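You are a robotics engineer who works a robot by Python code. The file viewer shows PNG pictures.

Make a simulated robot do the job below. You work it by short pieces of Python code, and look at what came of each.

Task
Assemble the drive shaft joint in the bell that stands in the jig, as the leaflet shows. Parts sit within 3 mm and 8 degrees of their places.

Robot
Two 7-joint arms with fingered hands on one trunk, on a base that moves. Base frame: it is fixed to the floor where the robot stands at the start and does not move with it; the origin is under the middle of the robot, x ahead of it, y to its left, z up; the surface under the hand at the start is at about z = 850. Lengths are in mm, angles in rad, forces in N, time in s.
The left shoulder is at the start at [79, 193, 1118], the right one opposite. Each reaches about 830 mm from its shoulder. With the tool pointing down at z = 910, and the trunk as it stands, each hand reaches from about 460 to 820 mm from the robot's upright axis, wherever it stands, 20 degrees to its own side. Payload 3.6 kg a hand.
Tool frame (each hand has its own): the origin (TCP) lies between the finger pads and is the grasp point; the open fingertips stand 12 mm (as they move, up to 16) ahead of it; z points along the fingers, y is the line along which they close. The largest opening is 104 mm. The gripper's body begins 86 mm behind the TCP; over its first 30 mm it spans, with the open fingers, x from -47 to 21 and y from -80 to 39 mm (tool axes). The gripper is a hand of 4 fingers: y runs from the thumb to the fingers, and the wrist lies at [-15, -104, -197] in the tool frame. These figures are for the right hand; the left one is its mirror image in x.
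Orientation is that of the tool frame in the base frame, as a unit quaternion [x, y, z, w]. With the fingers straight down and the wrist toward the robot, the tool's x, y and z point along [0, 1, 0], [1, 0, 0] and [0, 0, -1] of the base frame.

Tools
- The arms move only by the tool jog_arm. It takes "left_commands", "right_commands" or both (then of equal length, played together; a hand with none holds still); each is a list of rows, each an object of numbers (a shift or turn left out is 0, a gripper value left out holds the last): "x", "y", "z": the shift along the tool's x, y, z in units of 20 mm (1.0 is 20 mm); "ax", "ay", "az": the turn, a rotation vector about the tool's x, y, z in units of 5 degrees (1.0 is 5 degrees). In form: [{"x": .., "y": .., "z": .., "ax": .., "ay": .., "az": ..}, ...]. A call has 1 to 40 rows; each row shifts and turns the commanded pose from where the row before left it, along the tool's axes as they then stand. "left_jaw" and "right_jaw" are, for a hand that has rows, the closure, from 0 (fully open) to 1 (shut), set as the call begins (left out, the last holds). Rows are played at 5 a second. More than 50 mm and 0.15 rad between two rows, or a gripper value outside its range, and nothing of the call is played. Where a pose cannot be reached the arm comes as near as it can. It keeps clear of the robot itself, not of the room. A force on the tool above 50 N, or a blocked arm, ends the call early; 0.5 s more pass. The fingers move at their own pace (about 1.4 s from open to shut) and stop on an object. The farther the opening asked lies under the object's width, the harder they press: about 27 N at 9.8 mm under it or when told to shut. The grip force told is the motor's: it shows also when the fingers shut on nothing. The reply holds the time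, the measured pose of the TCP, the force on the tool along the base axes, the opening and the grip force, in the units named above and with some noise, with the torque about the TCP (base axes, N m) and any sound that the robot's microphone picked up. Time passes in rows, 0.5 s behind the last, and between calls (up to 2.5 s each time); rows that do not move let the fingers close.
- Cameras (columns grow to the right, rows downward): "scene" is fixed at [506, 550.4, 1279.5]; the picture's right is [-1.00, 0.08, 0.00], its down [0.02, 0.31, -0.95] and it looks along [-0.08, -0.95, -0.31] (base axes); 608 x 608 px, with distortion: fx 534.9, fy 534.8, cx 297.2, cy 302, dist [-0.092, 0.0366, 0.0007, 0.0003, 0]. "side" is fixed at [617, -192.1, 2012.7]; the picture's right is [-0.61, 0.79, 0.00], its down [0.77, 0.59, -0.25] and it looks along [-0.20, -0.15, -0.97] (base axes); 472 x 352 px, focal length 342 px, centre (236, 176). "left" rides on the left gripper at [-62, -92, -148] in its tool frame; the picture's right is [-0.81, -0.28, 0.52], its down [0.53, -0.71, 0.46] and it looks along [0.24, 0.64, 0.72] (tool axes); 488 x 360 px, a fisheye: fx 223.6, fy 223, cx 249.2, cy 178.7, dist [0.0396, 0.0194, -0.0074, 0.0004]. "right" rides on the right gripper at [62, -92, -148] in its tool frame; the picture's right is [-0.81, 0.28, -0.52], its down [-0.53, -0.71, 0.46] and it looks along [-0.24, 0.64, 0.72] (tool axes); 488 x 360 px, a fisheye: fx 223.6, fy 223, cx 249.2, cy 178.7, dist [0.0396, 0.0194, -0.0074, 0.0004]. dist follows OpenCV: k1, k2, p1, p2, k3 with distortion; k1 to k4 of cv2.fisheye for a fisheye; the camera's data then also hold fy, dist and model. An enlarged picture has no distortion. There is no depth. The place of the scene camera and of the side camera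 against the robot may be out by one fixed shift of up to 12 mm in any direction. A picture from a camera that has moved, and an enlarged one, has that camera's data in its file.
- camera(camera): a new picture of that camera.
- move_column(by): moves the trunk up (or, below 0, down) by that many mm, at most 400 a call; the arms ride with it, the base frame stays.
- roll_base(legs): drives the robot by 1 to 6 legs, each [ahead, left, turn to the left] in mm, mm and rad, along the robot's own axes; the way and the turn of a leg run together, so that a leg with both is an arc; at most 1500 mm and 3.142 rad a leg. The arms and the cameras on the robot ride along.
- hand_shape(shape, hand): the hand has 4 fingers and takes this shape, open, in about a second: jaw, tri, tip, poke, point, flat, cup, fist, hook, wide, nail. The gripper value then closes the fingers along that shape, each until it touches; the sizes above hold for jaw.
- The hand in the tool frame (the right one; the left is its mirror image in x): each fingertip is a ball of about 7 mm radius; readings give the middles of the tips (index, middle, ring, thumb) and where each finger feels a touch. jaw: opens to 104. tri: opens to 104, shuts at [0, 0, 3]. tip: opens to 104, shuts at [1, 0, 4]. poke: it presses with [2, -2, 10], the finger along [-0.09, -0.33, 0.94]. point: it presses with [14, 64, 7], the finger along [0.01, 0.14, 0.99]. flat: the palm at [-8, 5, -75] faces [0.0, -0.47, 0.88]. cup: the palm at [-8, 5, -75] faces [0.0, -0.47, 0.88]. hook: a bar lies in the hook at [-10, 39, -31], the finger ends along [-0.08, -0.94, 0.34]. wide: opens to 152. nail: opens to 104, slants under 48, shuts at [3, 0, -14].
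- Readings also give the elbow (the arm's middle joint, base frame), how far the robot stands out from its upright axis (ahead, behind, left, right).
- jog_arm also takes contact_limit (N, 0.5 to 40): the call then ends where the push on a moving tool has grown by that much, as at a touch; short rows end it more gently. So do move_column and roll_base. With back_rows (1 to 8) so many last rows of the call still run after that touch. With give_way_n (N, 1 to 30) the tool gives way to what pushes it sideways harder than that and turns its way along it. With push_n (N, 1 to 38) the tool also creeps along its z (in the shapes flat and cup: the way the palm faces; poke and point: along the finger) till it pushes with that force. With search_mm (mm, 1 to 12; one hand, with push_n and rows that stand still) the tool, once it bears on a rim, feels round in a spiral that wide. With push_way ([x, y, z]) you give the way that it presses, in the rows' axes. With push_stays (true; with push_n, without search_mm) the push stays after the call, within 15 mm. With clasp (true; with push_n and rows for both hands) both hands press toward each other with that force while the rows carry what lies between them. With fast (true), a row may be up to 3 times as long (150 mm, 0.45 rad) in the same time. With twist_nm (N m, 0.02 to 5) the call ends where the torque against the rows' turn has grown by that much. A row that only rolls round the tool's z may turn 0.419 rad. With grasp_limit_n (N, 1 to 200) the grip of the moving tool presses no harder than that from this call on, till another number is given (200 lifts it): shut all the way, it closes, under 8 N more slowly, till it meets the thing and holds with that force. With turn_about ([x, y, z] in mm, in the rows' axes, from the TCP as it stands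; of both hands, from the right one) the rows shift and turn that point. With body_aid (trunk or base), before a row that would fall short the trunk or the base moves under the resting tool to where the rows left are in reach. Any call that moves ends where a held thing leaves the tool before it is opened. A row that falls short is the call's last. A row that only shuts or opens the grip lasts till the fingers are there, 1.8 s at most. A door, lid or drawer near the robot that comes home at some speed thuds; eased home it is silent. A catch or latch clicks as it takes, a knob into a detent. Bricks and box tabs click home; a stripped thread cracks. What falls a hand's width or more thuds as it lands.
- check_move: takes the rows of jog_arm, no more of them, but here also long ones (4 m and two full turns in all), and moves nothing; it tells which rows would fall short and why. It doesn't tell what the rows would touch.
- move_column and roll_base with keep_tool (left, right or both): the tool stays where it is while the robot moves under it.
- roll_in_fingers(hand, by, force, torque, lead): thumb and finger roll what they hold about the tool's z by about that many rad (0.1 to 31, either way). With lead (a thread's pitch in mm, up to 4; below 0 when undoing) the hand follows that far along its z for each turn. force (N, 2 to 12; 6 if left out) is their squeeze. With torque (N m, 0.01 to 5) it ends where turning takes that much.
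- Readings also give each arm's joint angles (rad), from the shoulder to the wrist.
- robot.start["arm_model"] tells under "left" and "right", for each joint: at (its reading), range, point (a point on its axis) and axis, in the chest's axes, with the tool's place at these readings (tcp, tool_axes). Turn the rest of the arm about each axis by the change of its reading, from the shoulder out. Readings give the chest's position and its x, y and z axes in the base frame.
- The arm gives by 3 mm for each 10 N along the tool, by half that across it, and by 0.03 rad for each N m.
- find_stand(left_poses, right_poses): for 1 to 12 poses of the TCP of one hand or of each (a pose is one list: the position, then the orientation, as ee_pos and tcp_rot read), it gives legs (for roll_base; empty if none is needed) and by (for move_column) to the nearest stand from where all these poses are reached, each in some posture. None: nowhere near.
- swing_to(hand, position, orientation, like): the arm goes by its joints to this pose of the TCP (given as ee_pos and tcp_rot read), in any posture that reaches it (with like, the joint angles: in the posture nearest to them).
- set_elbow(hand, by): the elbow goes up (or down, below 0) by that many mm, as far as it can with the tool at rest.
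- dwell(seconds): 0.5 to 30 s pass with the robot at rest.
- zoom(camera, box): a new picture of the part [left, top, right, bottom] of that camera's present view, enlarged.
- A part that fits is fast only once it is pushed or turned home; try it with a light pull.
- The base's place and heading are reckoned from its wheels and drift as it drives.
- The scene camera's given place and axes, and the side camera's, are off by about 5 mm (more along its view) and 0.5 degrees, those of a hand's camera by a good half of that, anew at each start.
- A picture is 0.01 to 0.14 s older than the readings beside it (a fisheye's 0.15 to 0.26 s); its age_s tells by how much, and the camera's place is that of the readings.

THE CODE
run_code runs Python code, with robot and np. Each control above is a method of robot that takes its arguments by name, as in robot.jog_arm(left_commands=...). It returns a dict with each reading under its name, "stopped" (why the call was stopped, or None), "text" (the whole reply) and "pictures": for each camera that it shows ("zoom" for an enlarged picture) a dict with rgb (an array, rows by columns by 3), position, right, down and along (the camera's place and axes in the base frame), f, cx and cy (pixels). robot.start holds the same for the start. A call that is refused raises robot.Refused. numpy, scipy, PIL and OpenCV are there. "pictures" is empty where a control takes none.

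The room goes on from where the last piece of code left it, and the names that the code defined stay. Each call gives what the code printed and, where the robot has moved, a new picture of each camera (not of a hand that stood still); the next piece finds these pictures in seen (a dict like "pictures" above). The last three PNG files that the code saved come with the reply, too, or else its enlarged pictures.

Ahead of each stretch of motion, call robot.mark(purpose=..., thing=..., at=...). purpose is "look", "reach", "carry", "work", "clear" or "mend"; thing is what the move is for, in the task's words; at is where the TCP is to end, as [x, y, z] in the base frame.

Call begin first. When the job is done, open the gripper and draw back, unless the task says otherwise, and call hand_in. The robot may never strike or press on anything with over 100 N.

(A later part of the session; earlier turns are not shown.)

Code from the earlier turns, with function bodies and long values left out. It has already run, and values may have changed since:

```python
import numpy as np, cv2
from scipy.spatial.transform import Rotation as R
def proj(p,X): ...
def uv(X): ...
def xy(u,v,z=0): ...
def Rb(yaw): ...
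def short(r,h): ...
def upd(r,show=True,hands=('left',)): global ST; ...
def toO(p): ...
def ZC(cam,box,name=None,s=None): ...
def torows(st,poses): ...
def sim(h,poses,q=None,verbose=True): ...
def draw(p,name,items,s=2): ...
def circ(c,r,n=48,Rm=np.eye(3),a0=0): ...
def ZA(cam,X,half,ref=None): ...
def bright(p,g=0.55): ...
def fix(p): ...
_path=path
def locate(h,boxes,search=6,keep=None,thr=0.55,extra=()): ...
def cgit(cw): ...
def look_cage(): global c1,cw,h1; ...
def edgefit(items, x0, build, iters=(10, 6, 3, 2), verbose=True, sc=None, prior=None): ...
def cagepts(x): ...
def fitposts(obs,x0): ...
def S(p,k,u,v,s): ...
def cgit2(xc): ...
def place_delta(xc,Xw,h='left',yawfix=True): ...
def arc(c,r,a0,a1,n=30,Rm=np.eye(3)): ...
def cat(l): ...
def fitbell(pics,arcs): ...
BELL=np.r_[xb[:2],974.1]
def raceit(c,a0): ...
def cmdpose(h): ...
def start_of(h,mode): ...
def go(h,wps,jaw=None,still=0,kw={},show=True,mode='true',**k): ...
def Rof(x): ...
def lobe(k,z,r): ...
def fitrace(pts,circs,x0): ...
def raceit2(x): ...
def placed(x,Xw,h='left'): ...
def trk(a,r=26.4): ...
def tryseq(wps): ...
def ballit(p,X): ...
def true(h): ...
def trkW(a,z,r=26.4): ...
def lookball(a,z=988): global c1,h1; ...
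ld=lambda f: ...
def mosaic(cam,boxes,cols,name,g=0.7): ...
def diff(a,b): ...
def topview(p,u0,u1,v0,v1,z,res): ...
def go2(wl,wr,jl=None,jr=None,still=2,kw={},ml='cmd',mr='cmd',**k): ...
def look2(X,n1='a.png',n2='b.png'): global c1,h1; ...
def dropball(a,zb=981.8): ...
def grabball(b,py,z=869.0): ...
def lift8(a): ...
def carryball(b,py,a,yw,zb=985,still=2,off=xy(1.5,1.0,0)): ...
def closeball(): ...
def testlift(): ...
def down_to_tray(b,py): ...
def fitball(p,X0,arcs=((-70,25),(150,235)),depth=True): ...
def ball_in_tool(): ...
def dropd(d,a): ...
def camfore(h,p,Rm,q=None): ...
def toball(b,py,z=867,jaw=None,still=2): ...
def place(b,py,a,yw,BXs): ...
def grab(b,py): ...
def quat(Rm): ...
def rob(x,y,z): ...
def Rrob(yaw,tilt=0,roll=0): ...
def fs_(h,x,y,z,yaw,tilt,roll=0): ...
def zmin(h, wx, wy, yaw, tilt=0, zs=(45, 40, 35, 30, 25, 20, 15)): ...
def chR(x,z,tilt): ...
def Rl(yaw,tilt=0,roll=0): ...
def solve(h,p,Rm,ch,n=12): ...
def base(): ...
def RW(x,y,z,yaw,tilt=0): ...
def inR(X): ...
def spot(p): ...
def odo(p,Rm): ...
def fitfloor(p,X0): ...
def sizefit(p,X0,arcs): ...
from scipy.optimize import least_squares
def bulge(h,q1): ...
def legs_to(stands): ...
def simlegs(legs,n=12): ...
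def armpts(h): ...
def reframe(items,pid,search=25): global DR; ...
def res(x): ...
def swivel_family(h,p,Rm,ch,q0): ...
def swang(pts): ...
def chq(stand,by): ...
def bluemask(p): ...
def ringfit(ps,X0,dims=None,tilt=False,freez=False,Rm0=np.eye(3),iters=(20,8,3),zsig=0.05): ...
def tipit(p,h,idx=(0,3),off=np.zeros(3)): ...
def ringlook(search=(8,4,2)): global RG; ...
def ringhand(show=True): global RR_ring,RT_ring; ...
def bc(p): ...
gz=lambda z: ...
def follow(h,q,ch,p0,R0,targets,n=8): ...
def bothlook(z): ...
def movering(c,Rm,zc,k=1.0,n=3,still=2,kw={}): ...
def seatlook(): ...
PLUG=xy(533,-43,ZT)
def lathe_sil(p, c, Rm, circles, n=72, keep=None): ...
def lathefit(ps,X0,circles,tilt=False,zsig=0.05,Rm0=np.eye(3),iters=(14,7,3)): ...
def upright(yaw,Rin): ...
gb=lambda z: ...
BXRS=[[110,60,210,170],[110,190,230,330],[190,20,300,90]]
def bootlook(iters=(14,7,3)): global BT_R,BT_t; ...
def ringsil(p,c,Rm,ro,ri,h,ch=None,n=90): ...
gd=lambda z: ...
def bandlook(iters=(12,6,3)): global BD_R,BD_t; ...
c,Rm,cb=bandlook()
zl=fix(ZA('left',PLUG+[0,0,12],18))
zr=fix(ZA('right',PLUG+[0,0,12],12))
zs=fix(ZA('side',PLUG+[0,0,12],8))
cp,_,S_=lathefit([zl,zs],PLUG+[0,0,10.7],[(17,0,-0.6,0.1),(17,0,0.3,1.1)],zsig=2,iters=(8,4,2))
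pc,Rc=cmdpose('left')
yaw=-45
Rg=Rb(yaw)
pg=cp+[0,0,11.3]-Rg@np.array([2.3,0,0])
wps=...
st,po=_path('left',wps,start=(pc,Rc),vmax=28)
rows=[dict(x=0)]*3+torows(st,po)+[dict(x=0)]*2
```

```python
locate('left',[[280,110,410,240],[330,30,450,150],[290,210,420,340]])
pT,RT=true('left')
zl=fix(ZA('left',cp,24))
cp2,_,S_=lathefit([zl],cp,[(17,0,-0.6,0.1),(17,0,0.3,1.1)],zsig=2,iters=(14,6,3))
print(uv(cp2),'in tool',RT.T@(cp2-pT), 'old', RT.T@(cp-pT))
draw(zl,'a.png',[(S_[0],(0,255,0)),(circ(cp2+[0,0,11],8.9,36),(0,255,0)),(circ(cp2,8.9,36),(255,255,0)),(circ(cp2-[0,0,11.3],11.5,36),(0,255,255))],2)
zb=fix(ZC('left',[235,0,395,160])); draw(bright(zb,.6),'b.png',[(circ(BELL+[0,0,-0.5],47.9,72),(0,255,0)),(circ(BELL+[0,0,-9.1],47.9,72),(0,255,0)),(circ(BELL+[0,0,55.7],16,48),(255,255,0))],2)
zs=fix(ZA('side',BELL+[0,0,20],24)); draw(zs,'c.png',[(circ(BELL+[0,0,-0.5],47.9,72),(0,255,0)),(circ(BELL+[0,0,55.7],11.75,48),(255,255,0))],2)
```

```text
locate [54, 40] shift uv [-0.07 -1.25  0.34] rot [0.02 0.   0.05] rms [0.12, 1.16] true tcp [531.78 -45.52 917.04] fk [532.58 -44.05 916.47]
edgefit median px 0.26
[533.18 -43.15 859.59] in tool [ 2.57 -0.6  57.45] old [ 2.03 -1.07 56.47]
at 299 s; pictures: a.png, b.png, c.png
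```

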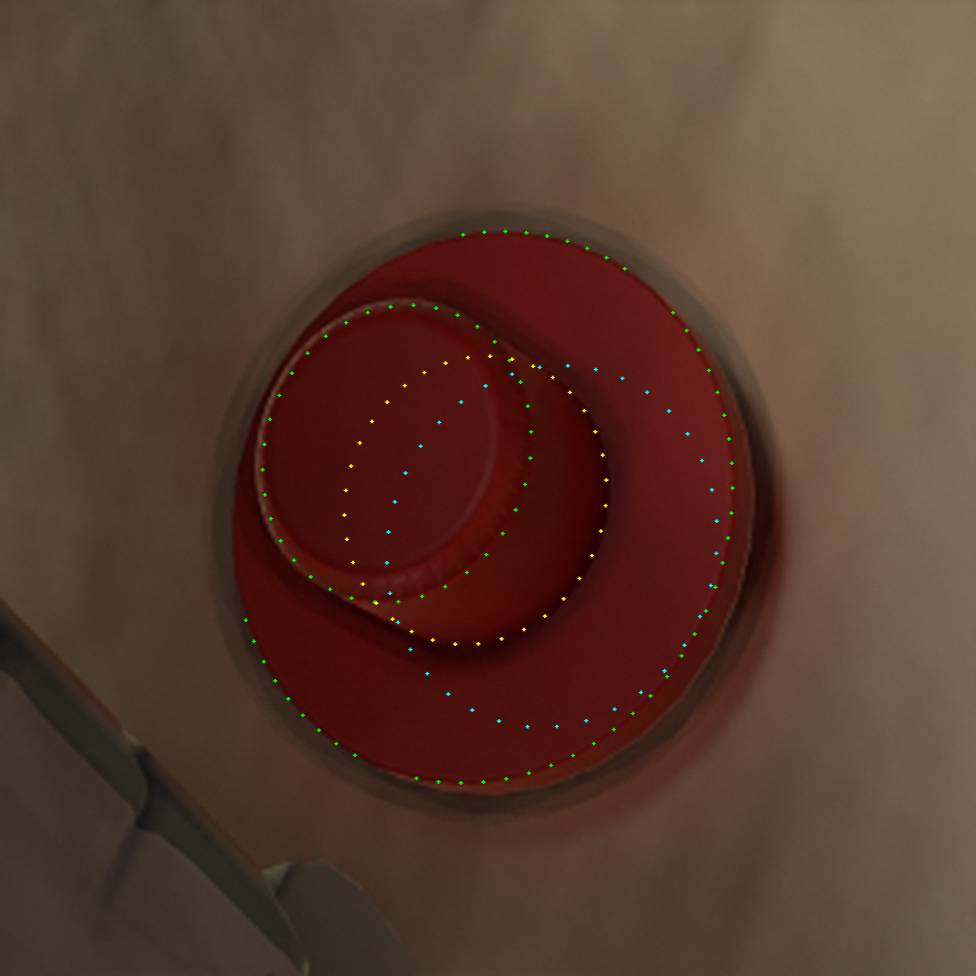

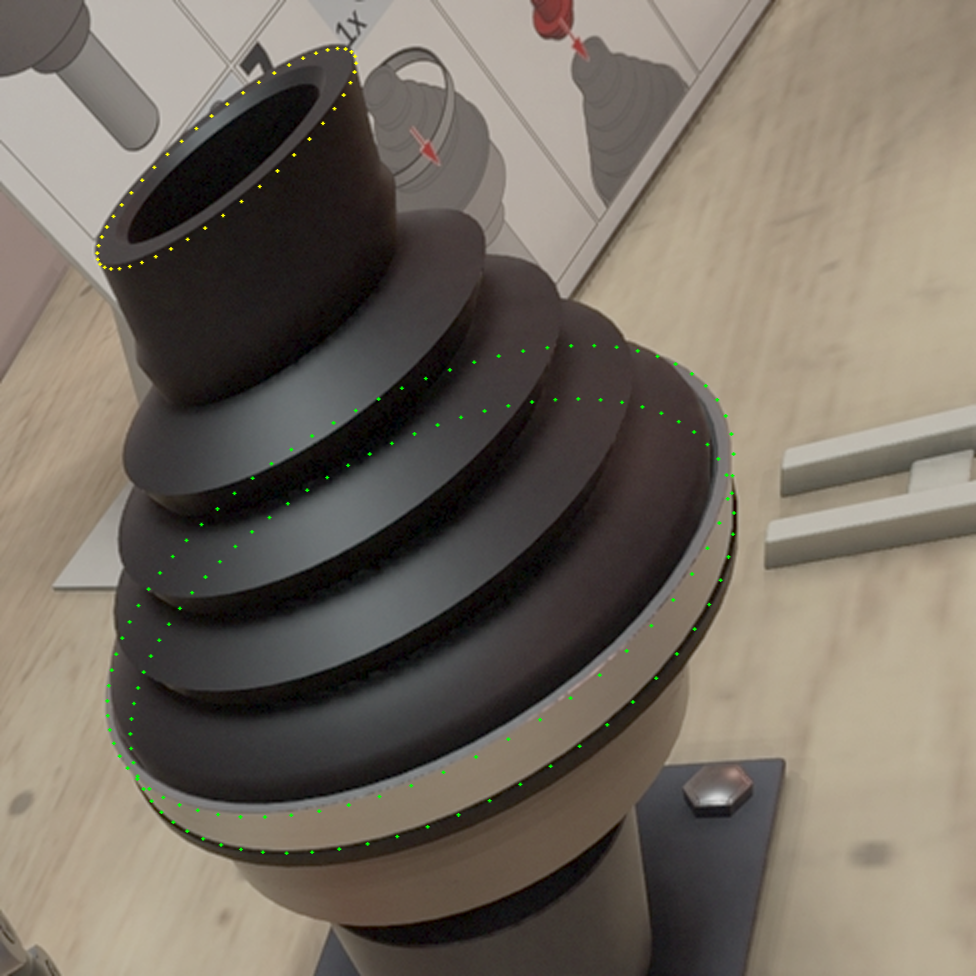

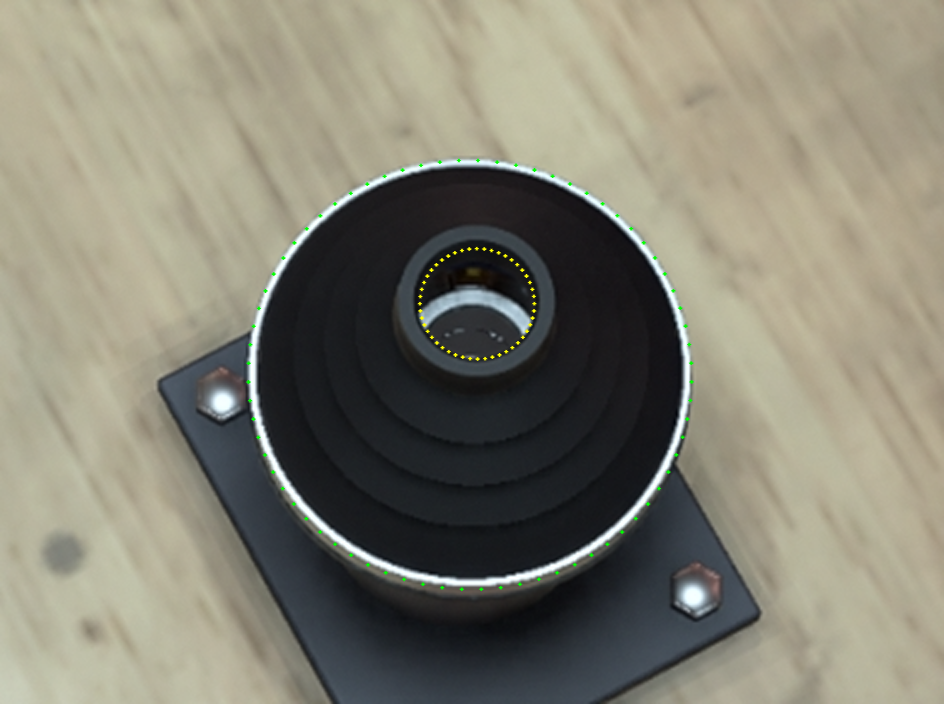

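```python
cpm=(cp+cp2)/2
pc,Rc=cmdpose('left'); pT,RT=true('left')
tgt=cpm+[0,0,12.5]-RT@np.array([2.3,-0.3,0])
print(uv(tgt-pT))
r=go('left',[(pc+(tgt-pT),Rc)],jaw=0.64,still=2,mode='cmd',vmax=16)
locate('left',[[280,80,410,210],[330,10,450,130],[290,200,420,330]])
pT,RT=true('left')
zl=fix(ZA('left',cpm+[0,0,4],34))
cp3,_,S_=lathefit([zl],cpm,[(17,0,-0.6,0.1),(17,0,0.3,1.1)],zsig=1,iters=(14,6,3))
print(uv(cp3),'in tool',RT.T@(cp3-pT))
draw(zl,'a.png',[(S_[0],(0,255,0)),(circ(cp3+[0,0,11],8.9,36),(0,255,0))]+tipit(zl,'left',(0,1,3)),2)
```

```text
[ -0.38   0.52 -44.46]
stopped: None t 300.7
left uv [531.2  -44.79 873.26] yaw -45.4 tilt [-0.02  0.11] F [-0.1, 0.6, 0.2] T [-0.01, 0.03, 0.02] gap 35.2 grip 0.2 elbow [361. 307. 985.] q [ 1.38  0.92 -0.88  2.36  1.02 -1.32  0.44]
  tips [[-5.7, 24.3, 4.5], [11.3, 24.6, 4.6], [28.2, 27.8, 1.6], [0.4, -25.2, 2.6]]
  extra {'left_mean force': [0.01, -0.05, -0.21], 'right_mean force': [-0.14, -0.56, 0.19], "left joints allow a turn about the tool's z of": [3.665, -2.094], 'stops so far': 1}
locate [48, 19] shift uv [ 0.74 -1.21 -0.28] rot [-0.01  0.02  0.01] rms [0.13, 0.11] true tcp [529.95 -44.9  873.07] fk [531.29 -43.34 873.44]
edgefit median px 0.27
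[531.26 -42.63 862.23] in tool [ 2.51 -0.69 10.85]
at 301 s; pictures: scene, left, side, a.png
```

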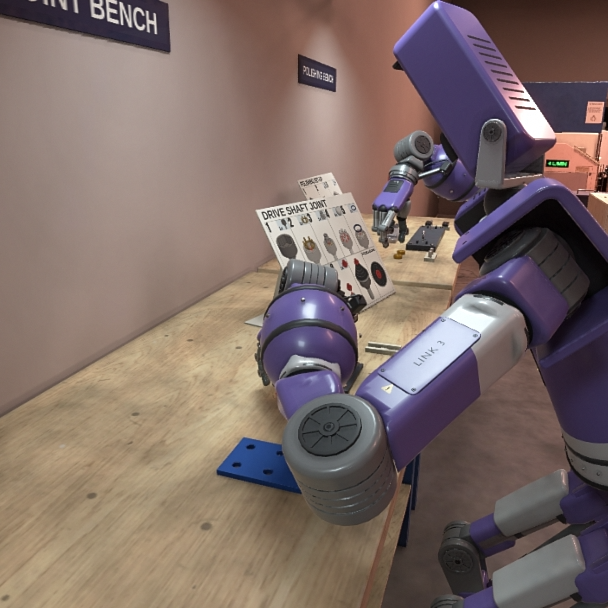

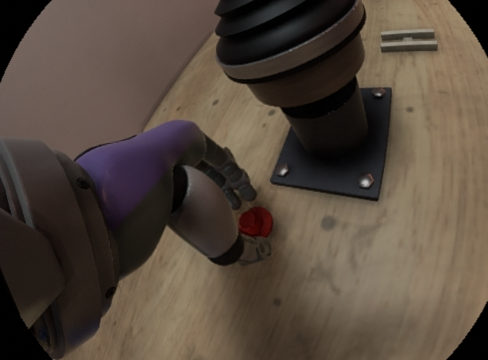

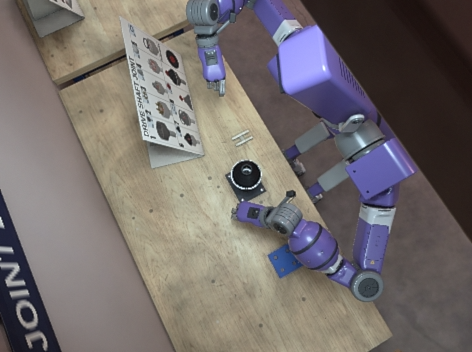

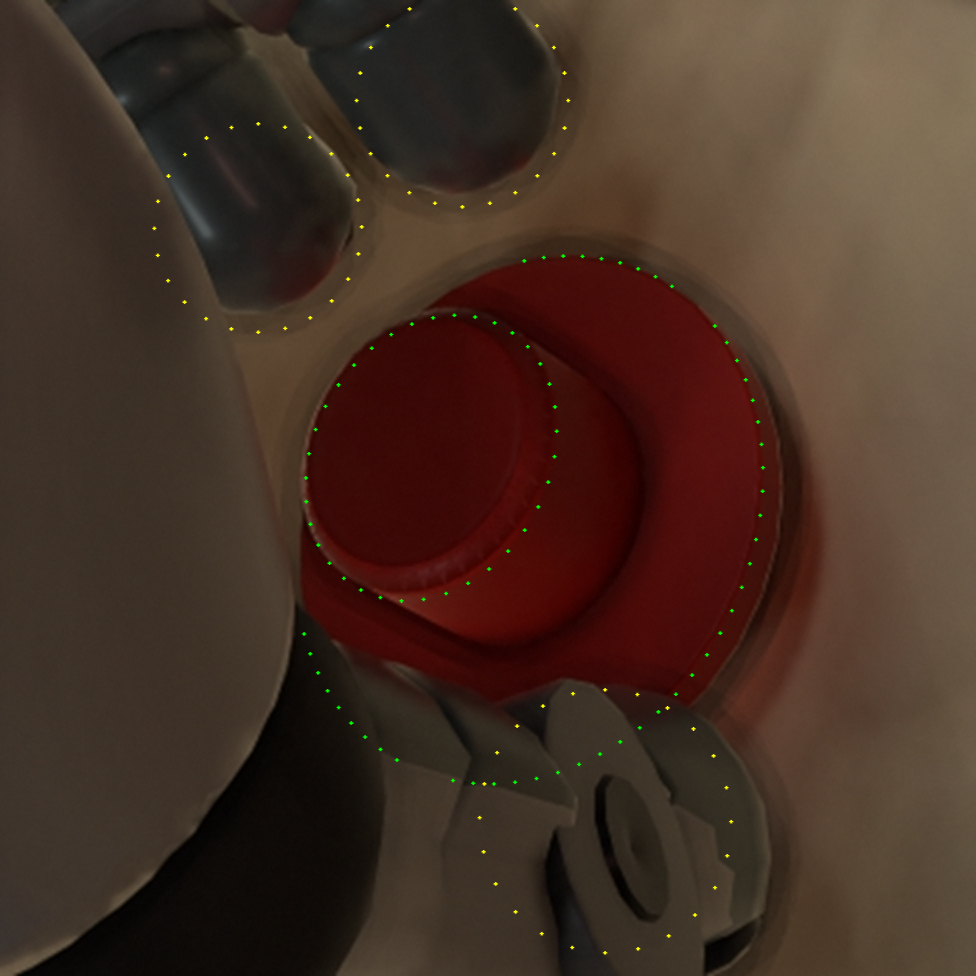

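```python
r=upd(robot.jog_arm(left_commands=[dict(x=0.4/20,y=0.4/20,z=1.0/20)]+[dict(x=0)]*4,left_jaw=0.95,grasp_limit_n=7.5))
pT,RT=true('left')
zl=fix(ZA('left',cpm+[0,0,4],34))
draw(bright(zl,.8),'a.png',[(circ(cp3+[0,0,11],8.9,36),(0,255,0)),(circ(cp3,17,36),(0,255,0))]+tipit(zl,'left',(0,1,3)),2)
```

```text
stopped: None t 302.0
left uv [531.35 -44.09 872.66] yaw -45.4 tilt [-0.02  0.11] F [-0.2, 0.2, 1.3] T [-0.01, 0.01, -0.01] gap 14.2 grip 5.6 elbow [365. 307. 982.] q [ 1.38  0.92 -0.88  2.35  1.02 -1.32  0.44]
  tips [[-5.8, 12.8, 2.6], [11.1, 13.5, 4.0], [27.0, 8.5, 0.3], [-0.6, -13.2, 2.0]]
  extra {'left_mean force': [-0.21, 0.14, 0.26], 'left_touch': [[-3.5, 7.7, 2.8], [8.3, 8.9, 4.3], None, [1.2, -6.3, 3.0]], 'right_mean force': [-0.01, 0.04, -0.02], "left joints allow a turn about the tool's z of": [3.665, -2.094], 'stops so far': 1}
at 302 s; pictures: scene, left, side, a.png
```

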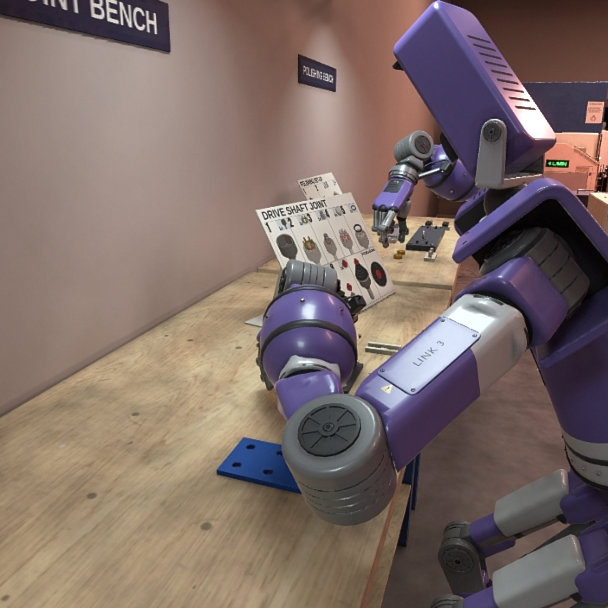

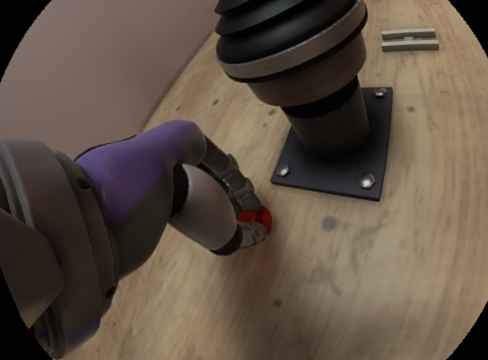

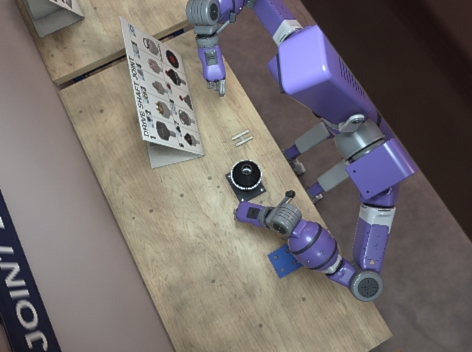

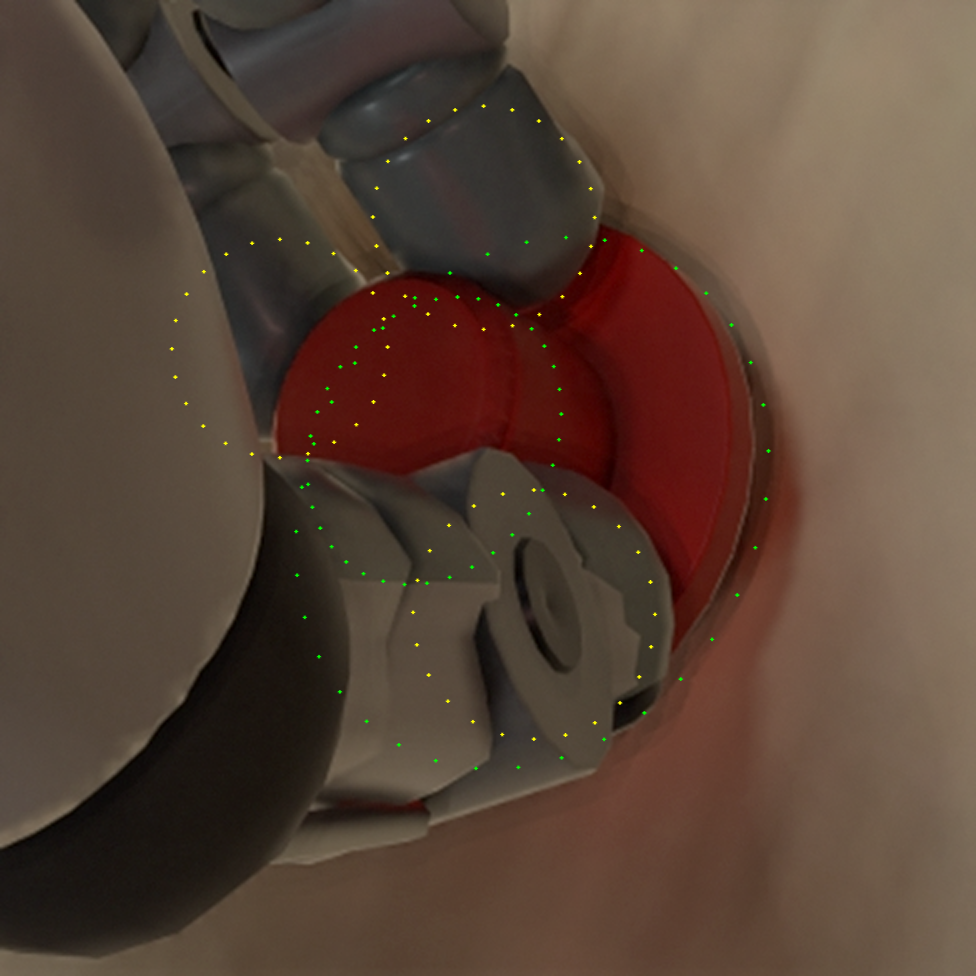

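```python
pc,Rc=cmdpose('left')
NECK=cb+[0,0,67.5]; print(uv(NECK))
PL_t=np.array([2.7,1.0,11.5])
pe=NECK+[0,0,22]-Rc@PL_t+xy(0.8,1.3,0)-xy(0,0,0)
print(uv(pe))
m=pc*0.55+pe*0.45; m[2]=1064
w2=pc*0.93+pe*0.07; w2[2]=1010
m2=pc*0.15+pe*0.85; m2[2]=1068
wps=[(pc+[0,0,25],Rc),(w2,Rc),(m,Rc),(m2,Rc),(pe,Rc)]
st,po=_path('left',wps,start=(pc,Rc),vmax=26)
for p,Rm_ in po: print(uv(p).round(),(Rm_.T@(NECK-p)).round())
sim('left',po); rows=torows(st,po); print(short(robot.check_move(left_commands=rows),'left'))
robot.mark(purpose='carry',thing='red plug into the boot neck',at=[float(a) for a in toO(pe-[0,0,19])])
r=upd(robot.jog_arm(left_commands=rows+[dict(x=0)]*2))
```

```text
[ 487.54 -146.66 1029.81]
[ 485.72 -146.56 1063.3 ]
[531. -45. 885.] [-103.   41. -145.]
[531. -45. 911.] [-103.   41. -119.]
[531. -45. 937.] [-102.   41.  -93.]
[530. -47. 963.] [-101.   40.  -66.]
[529. -49. 989.] [-98.  40. -41.]
[ 528.  -52. 1012.] [-95.  38. -18.]
[ 523.  -62. 1037.] [-85.  35.   7.]
[ 516.  -79. 1058.] [-68.  28.  28.]
[ 507.  -98. 1065.] [-48.  20.  36.]
[ 496. -123. 1068.] [-23.  11.  38.]
[ 489. -139. 1067.] [-7.  4. 37.]
[ 486. -147. 1063.] [ 1.  1. 34.]
sim err 0.0 min leaflet clearance 183 lowest elbow 988.0 end elbow [ 479.  171. 1099.] [ 2.02  0.45 -0.86  2.29  1.38 -1.78  0.91]
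ok
stopped: None t 304.9
left uv [ 485.27 -147.04 1061.46] yaw -45.3 tilt [0.09 0.13] F [0.7, 0.3, 0.4] T [0.01, 0.01, -0.01] gap 12.0 grip 7.3 elbow [ 490.  200. 1113.] q [ 2.06  0.48 -0.91  2.29  1.4  -1.72  0.91]
  tips [[-5.1, 12.0, 4.7], [11.3, 13.3, 4.1], [27.4, 6.5, 0.7], [-0.4, -12.8, 3.1]]
  extra {'left_mean force': [0.2, 0.22, 0.18], 'left_touch': [[-2.6, 8.1, 4.0], [8.2, 8.6, 4.7], None, [1.4, -8.3, 2.9]], 'right_mean force': [0.23, -0.12, -0.02], "left joints allow a turn about the tool's z of": [3.665, -2.269], 'stops so far': 1}
at 305 s; pictures: scene, left, side
```

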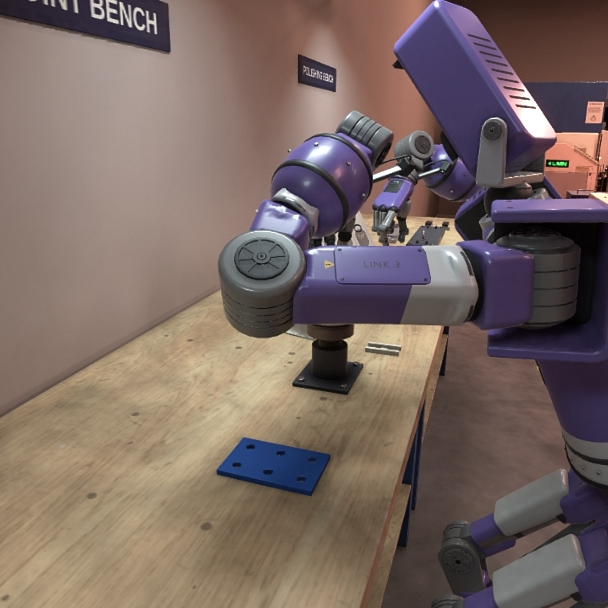

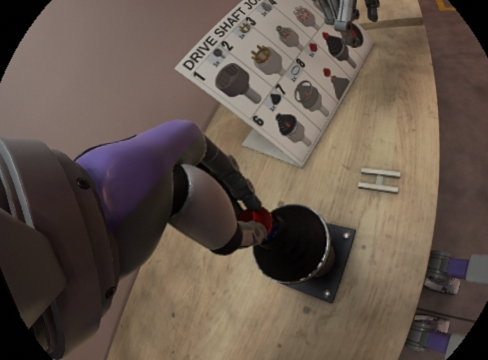

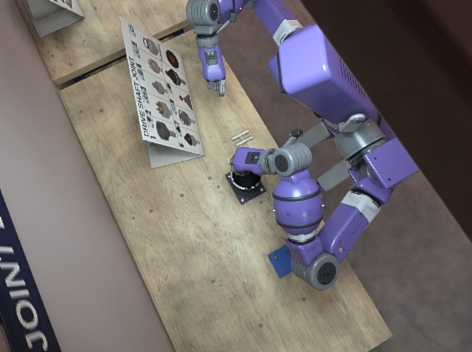

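```python
locate('left',[[320,130,440,250],[290,220,410,340],[240,50,360,170]]); locate('right',BXRS); pT,RT=true('left')
X0=pT+RT@PL_t
zl=fix(ZA('left',X0-[0,0,8],36)); zr=fix(ZA('right',X0-[0,0,8],20))
def plugdraw(X,Rm_=np.eye(3)):
    an=np.arange(36)*np.pi/18; e=np.stack([np.cos(an),np.sin(an),0*an],1)@Rm_.T
    return [(X+r_*e+z*Rm_[:,2],col) for r_,z,col in [(17,0,(0,255,0)),(17,-3,(0,255,0)),(8.9,11,(0,255,255)),(11.5,-11,(0,255,255))]]
for z_,n in [(zl,'a.png'),(zr,'b.png')]:
    draw(bright(z_,.65),n,plugdraw(X0)+[(circ(NECK,16,48),(255,255,0)),(circ(NECK,12.4,48),(255,255,0))],2)
```

```text
locate [80, 48, 13] shift uv [-0.43 -0.5   0.77] rot [ 0.02 -0.04 -0.06] rms [0.14, 0.25, 0.12] true tcp [ 485.02 -146.62 1062.5 ] fk [ 486.44 -146.01 1062.22]
locate [80, 66, 196] shift uv [ 1.2  -2.27 -1.13] rot [ 0.06 -0.13  0.11] rms [0.23, 0.34, 0.39] true tcp [ 431.15 -432.   1039.41] fk [ 431.4  -429.83 1039.36]
at 305 s; pictures: a.png, b.png
```

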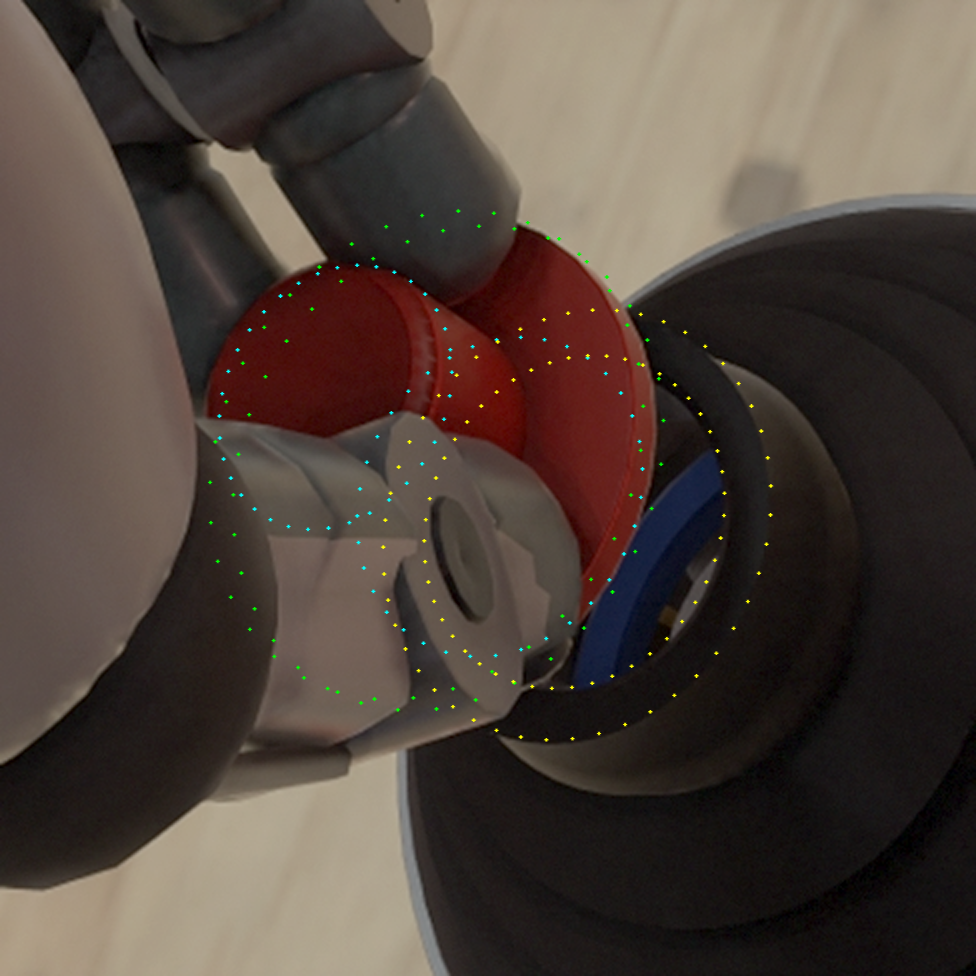

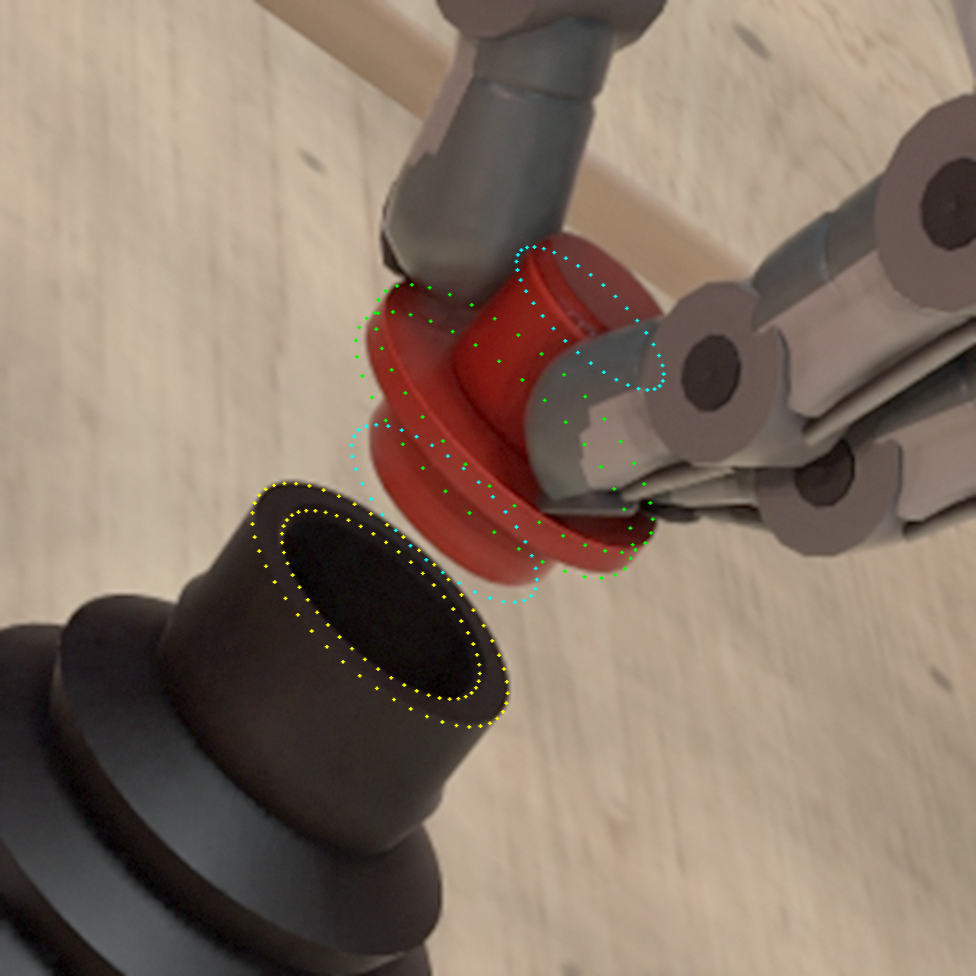

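```python
from PIL import Image
for z_,n in [(zl,'a.png'),(zr,'b.png')]:
    im=bright(z_,.55)['rgb']; H=im.shape[0]
    box=(90,100,350,360) if n=='a.png' else (160,100,360,300)
    Image.fromarray(im).crop(box).resize(((box[2]-box[0])*4,(box[3]-box[1])*4),Image.BICUBIC).save(n)
print(zl['rgb'].shape)
```

```text
(488, 488, 3)
at 305 s; pictures: a.png, b.png
```

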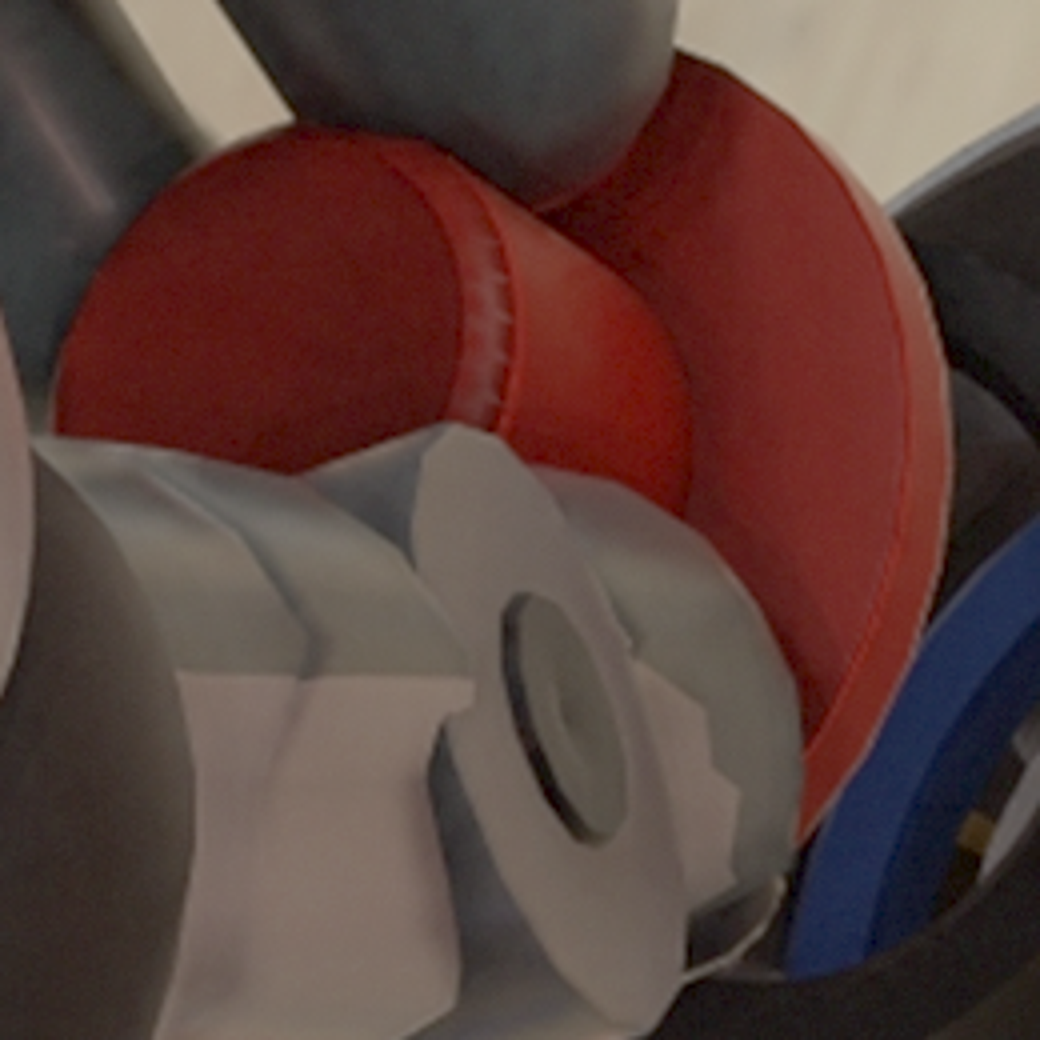

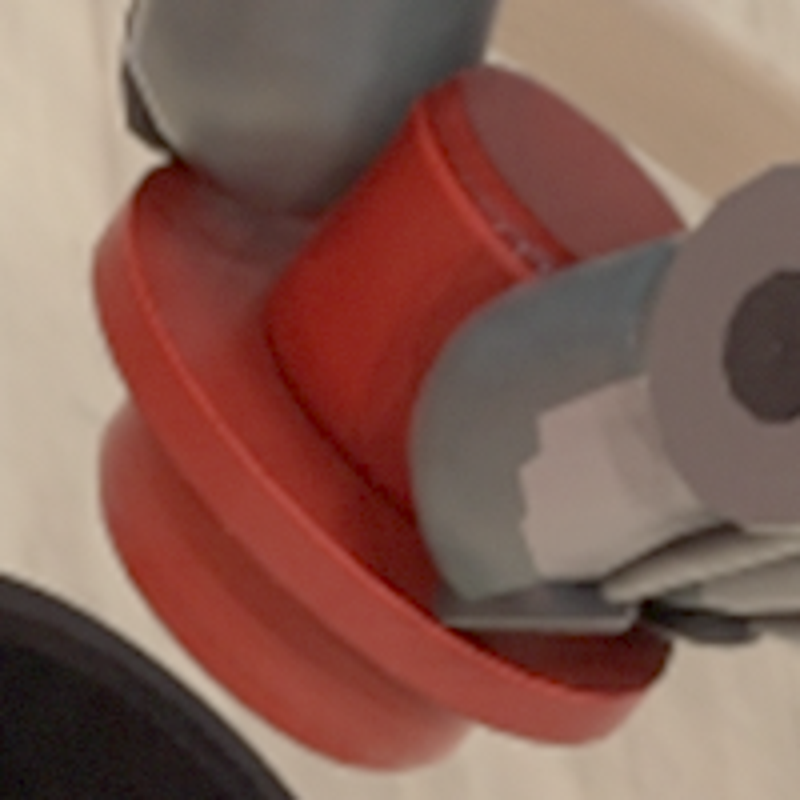

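```python
def L_(pts): return (np.array(pts,float)+0.5)/4-0.5+[90,100]
def R_(pts): return (np.array(pts,float)+0.5)/4-0.5+[160,100]
obs=[(zl,'ft',L_([(690,52),(760,92),(820,152),(870,235),(897,320),(908,420),(903,520),(882,610),(845,688),(812,740)])),
     (zl,'fb',L_([(905,245),(937,320),(952,420),(948,530),(922,640),(880,730),(815,825)])),
     (zl,'kb',L_([(660,322),(685,375),(693,440),(688,500)])),
     (zl,'kc',L_([(485,200),(510,270),(517,340),(508,410)])),
     (zl,'kt',L_([(400,170),(440,225),(460,300),(458,360),(445,415)])),
     (zr,'ft',R_([(152,172),(133,215),(140,290),(175,365),(245,460),(330,545),(430,618),(520,670),(600,692),(650,682),(668,655)])),
     (zr,'fb',R_([(94,275),(104,335),(135,400),(480,722),(560,744),(600,738)])),
     (zr,'kb',R_([(266,330),(290,395),(340,455),(400,508)])),
     (zr,'kc',R_([(420,110),(435,160),(480,225),(525,272)])),
     (zr,'kt',R_([(463,95),(485,155),(530,215),(575,255),(500,68),(560,98),(630,160),(680,222)]))]
def plugpts(obs,X0,free=True):
    an=np.arange(720)*np.pi/360; e0=np.stack([np.cos(an),np.sin(an),0*an],1)
    def un(x):
        Rm_=R.from_rotvec([x[3],x[4],0]).as_matrix(); d=x[5:]
        return x[:3],Rm_,dict(ft=(d[0],0),fb=(d[0],-d[1]),kb=(d[2],0),kc=(d[2],d[3]),kt=(d[4],d[5]))
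    d0=np.array([17,3,9,11,7.5,12.3])
    def res(x):
        X,Rm_,C=un(x); out=[]
        for p,k,P in obs:
            q=proj(p,X+C[k][0]*e0@Rm_.T+C[k][1]*Rm_[:,2]); cen=q.mean(0)
            for a in P:
                dd=np.linalg.norm(q-a,axis=1); i=dd.argmin(); t=q[(i+1)%720]-q[i-1]; t/=np.linalg.norm(t); out.append((a-q[i])@np.array([-t[1],t[0]]))
        return np.r_[out,(x[5:]-d0)/0.7]
    s=least_squares(res,np.r_[X0,0,0,d0],x_scale=[1,1,1,.02,.02]+[1]*6,loss='soft_l1',diff_step=None)
    print('rms',np.sqrt((s.fun**2).mean())); return un(s.x)
X,Rp,C=plugpts(obs,X0); print(C)
cb,_,S_=lathefit([zl,zr],NECK,[(16,0,-1.1,0.0),(12.4,0,0.2,1.1)],zsig=2,iters=(6,3,2))
print('neck fit - NECK',uv(cb-NECK))
PL_t=RT.T@(X-pT); PL_R=RT.T@Rp
print('flange top - neck',uv(X-NECK),'stem end',uv(X-10.5*Rp[:,2]-NECK),'tilt',np.degrees(uv(Rp[:,2])[:2]),'in tool',PL_t,np.degrees(PL_R[:2,2]))
for z_,n,s_ in [(zl,'a.png',S_[0]),(zr,'b.png',S_[1])]:
    draw(bright(z_,.65),n,plugdraw(X,Rp)+[(s_,(255,255,0))],2)
```

```text
rms 0.8801251431365866
{'ft': (np.float64(16.8987995607896), 0), 'fb': (np.float64(16.8987995607896), np.float64(-3.020757693035196)), 'kb': (np.float64(8.90048133074734), 0), 'kc': (np.float64(8.90048133074734), np.float64(11.587995711252214)), 'kt': (np.float64(7.626385423375058), np.float64(12.972153723205286))}
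edgefit median px 0.26
neck fit - NECK [ 0.04  0.36 -0.02]
flange top - neck [ 0.15  1.41 21.9 ] stem end [ 0.06  1.46 11.4 ] tilt [ 0.5  -0.26] in tool [ 2.85  0.92 10.79] [0.22 0.43]
at 305 s; pictures: a.png, b.png
```

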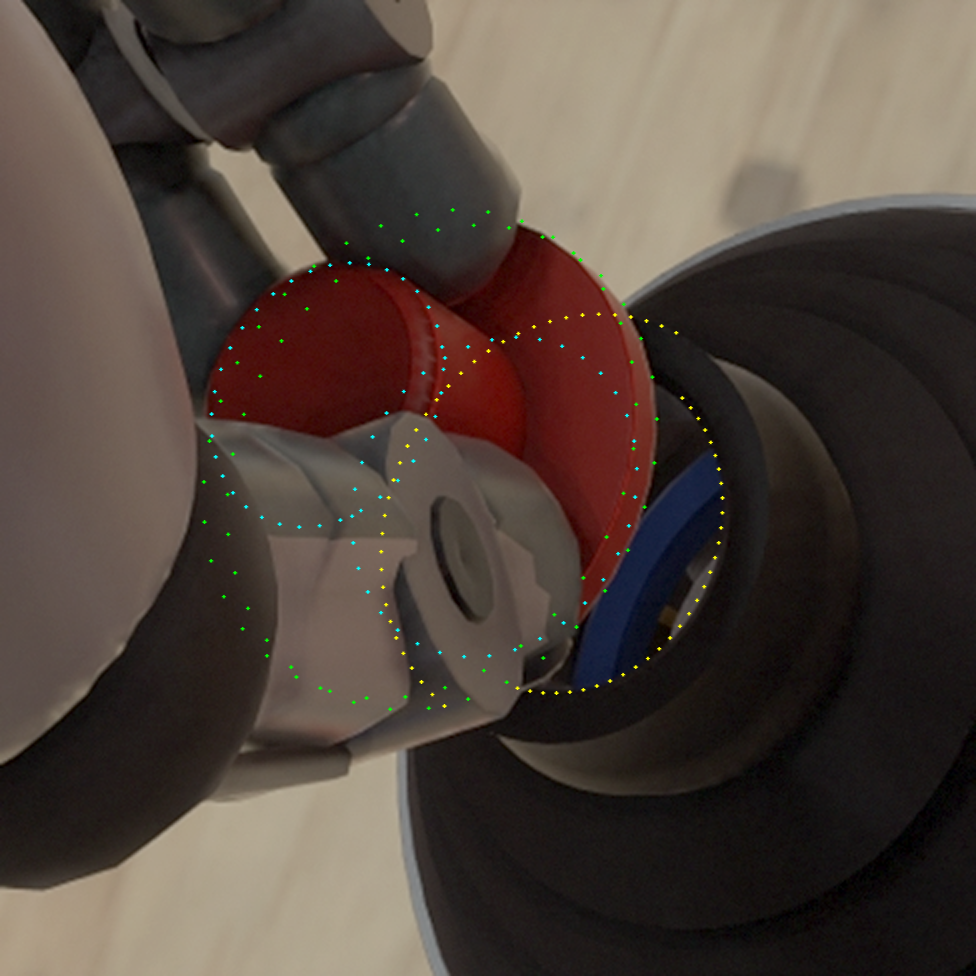

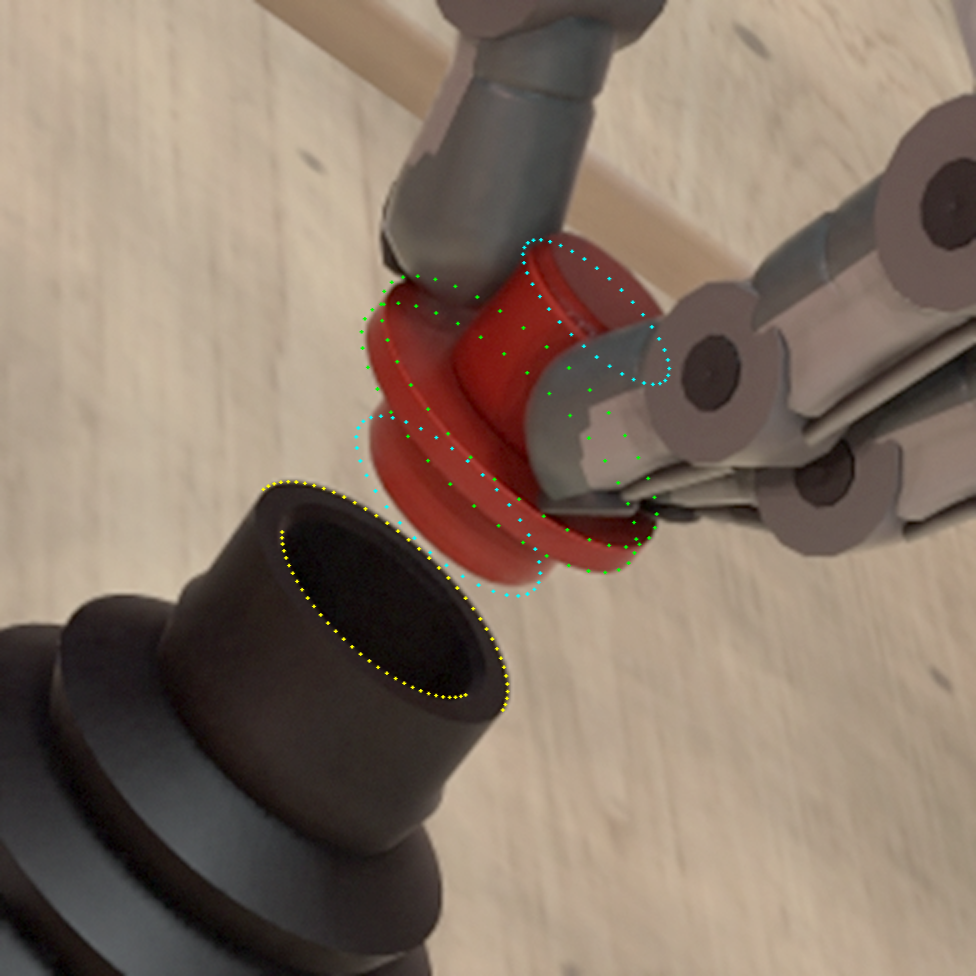

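```python
pc,Rc=cmdpose('left'); d=cb-X; d[2]=0; print(uv(d))
p1=pc+d+[0,0,-6]; p2=pc+d+[0,0,-20.0]
poses=[(pc+d*0.7+[0,0,-2.5],Rc),(p1,Rc)]+[(p1+(p2-p1)*k/5,Rc) for k in range(1,6)]
rows=torows((pc,Rc),poses)+[dict(x=0)]*2
r=upd(robot.jog_arm(left_commands=rows,contact_limit=6))
locate('left',[[320,130,440,250],[290,220,410,340],[240,50,360,170]]); locate('right',BXRS); pT,RT=true('left')
X1=pT+RT@PL_t; print('plug by hand - neck',uv(X1-cb))
zl=fix(ZA('left',X1-[0,0,4],36)); zr=fix(ZA('right',X1-[0,0,4],20))
for z_,n in [(zl,'a.png'),(zr,'b.png')]:
    draw(bright(z_,.65),n,plugdraw(cb+[0,0,3])[:3],2)
```

```text
[-0.11 -1.06  0.  ]
stopped: None t 307.1
left uv [ 487.13 -146.84 1044.26] yaw -45.3 tilt [0. 0.] F [0.7, -0.3, 3.3] T [0.02, -0.02, 0.02] gap 12.1 grip 7.2 elbow [ 486.  203. 1101.] q [ 2.01  0.5  -0.94  2.32  1.35 -1.7   0.92]
  tips [[-5.6, 11.1, 3.1], [10.3, 12.2, 3.9], [27.4, 6.5, 0.7], [-0.4, -12.8, 3.1]]
  extra {'left_mean force': [0.18, -0.18, 3.76], 'left_touch': [[-3.5, 7.8, 4.0], [8.1, 8.2, 4.4], None, [1.3, -8.0, 4.0]], 'right_mean force': [0.02, -0.14, 0.16], "left joints allow a turn about the tool's z of": [3.665, -2.269], 'heard': 'snap', 'stops so far': 1}
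locate [69, 41, 17] shift uv [ 0.15 -2.28 -0.58] rot [-0.02  0.04 -0.02] rms [0.13, 0.24, 0.11] true tcp [ 484.88 -147.98 1043.94] fk [ 486.71 -146.44 1043.3 ]
locate [80, 66, 183] shift uv [ 1.22 -2.16 -0.89] rot [ 0.07 -0.12  0.11] rms [0.23, 0.34, 0.37] true tcp [ 431.1  -431.9  1039.67] fk [ 431.29 -429.89 1039.4 ]
plug by hand - neck [-0.02 -0.33  3.36]
at 307 s; pictures: scene, left, side, a.png, b.png
```

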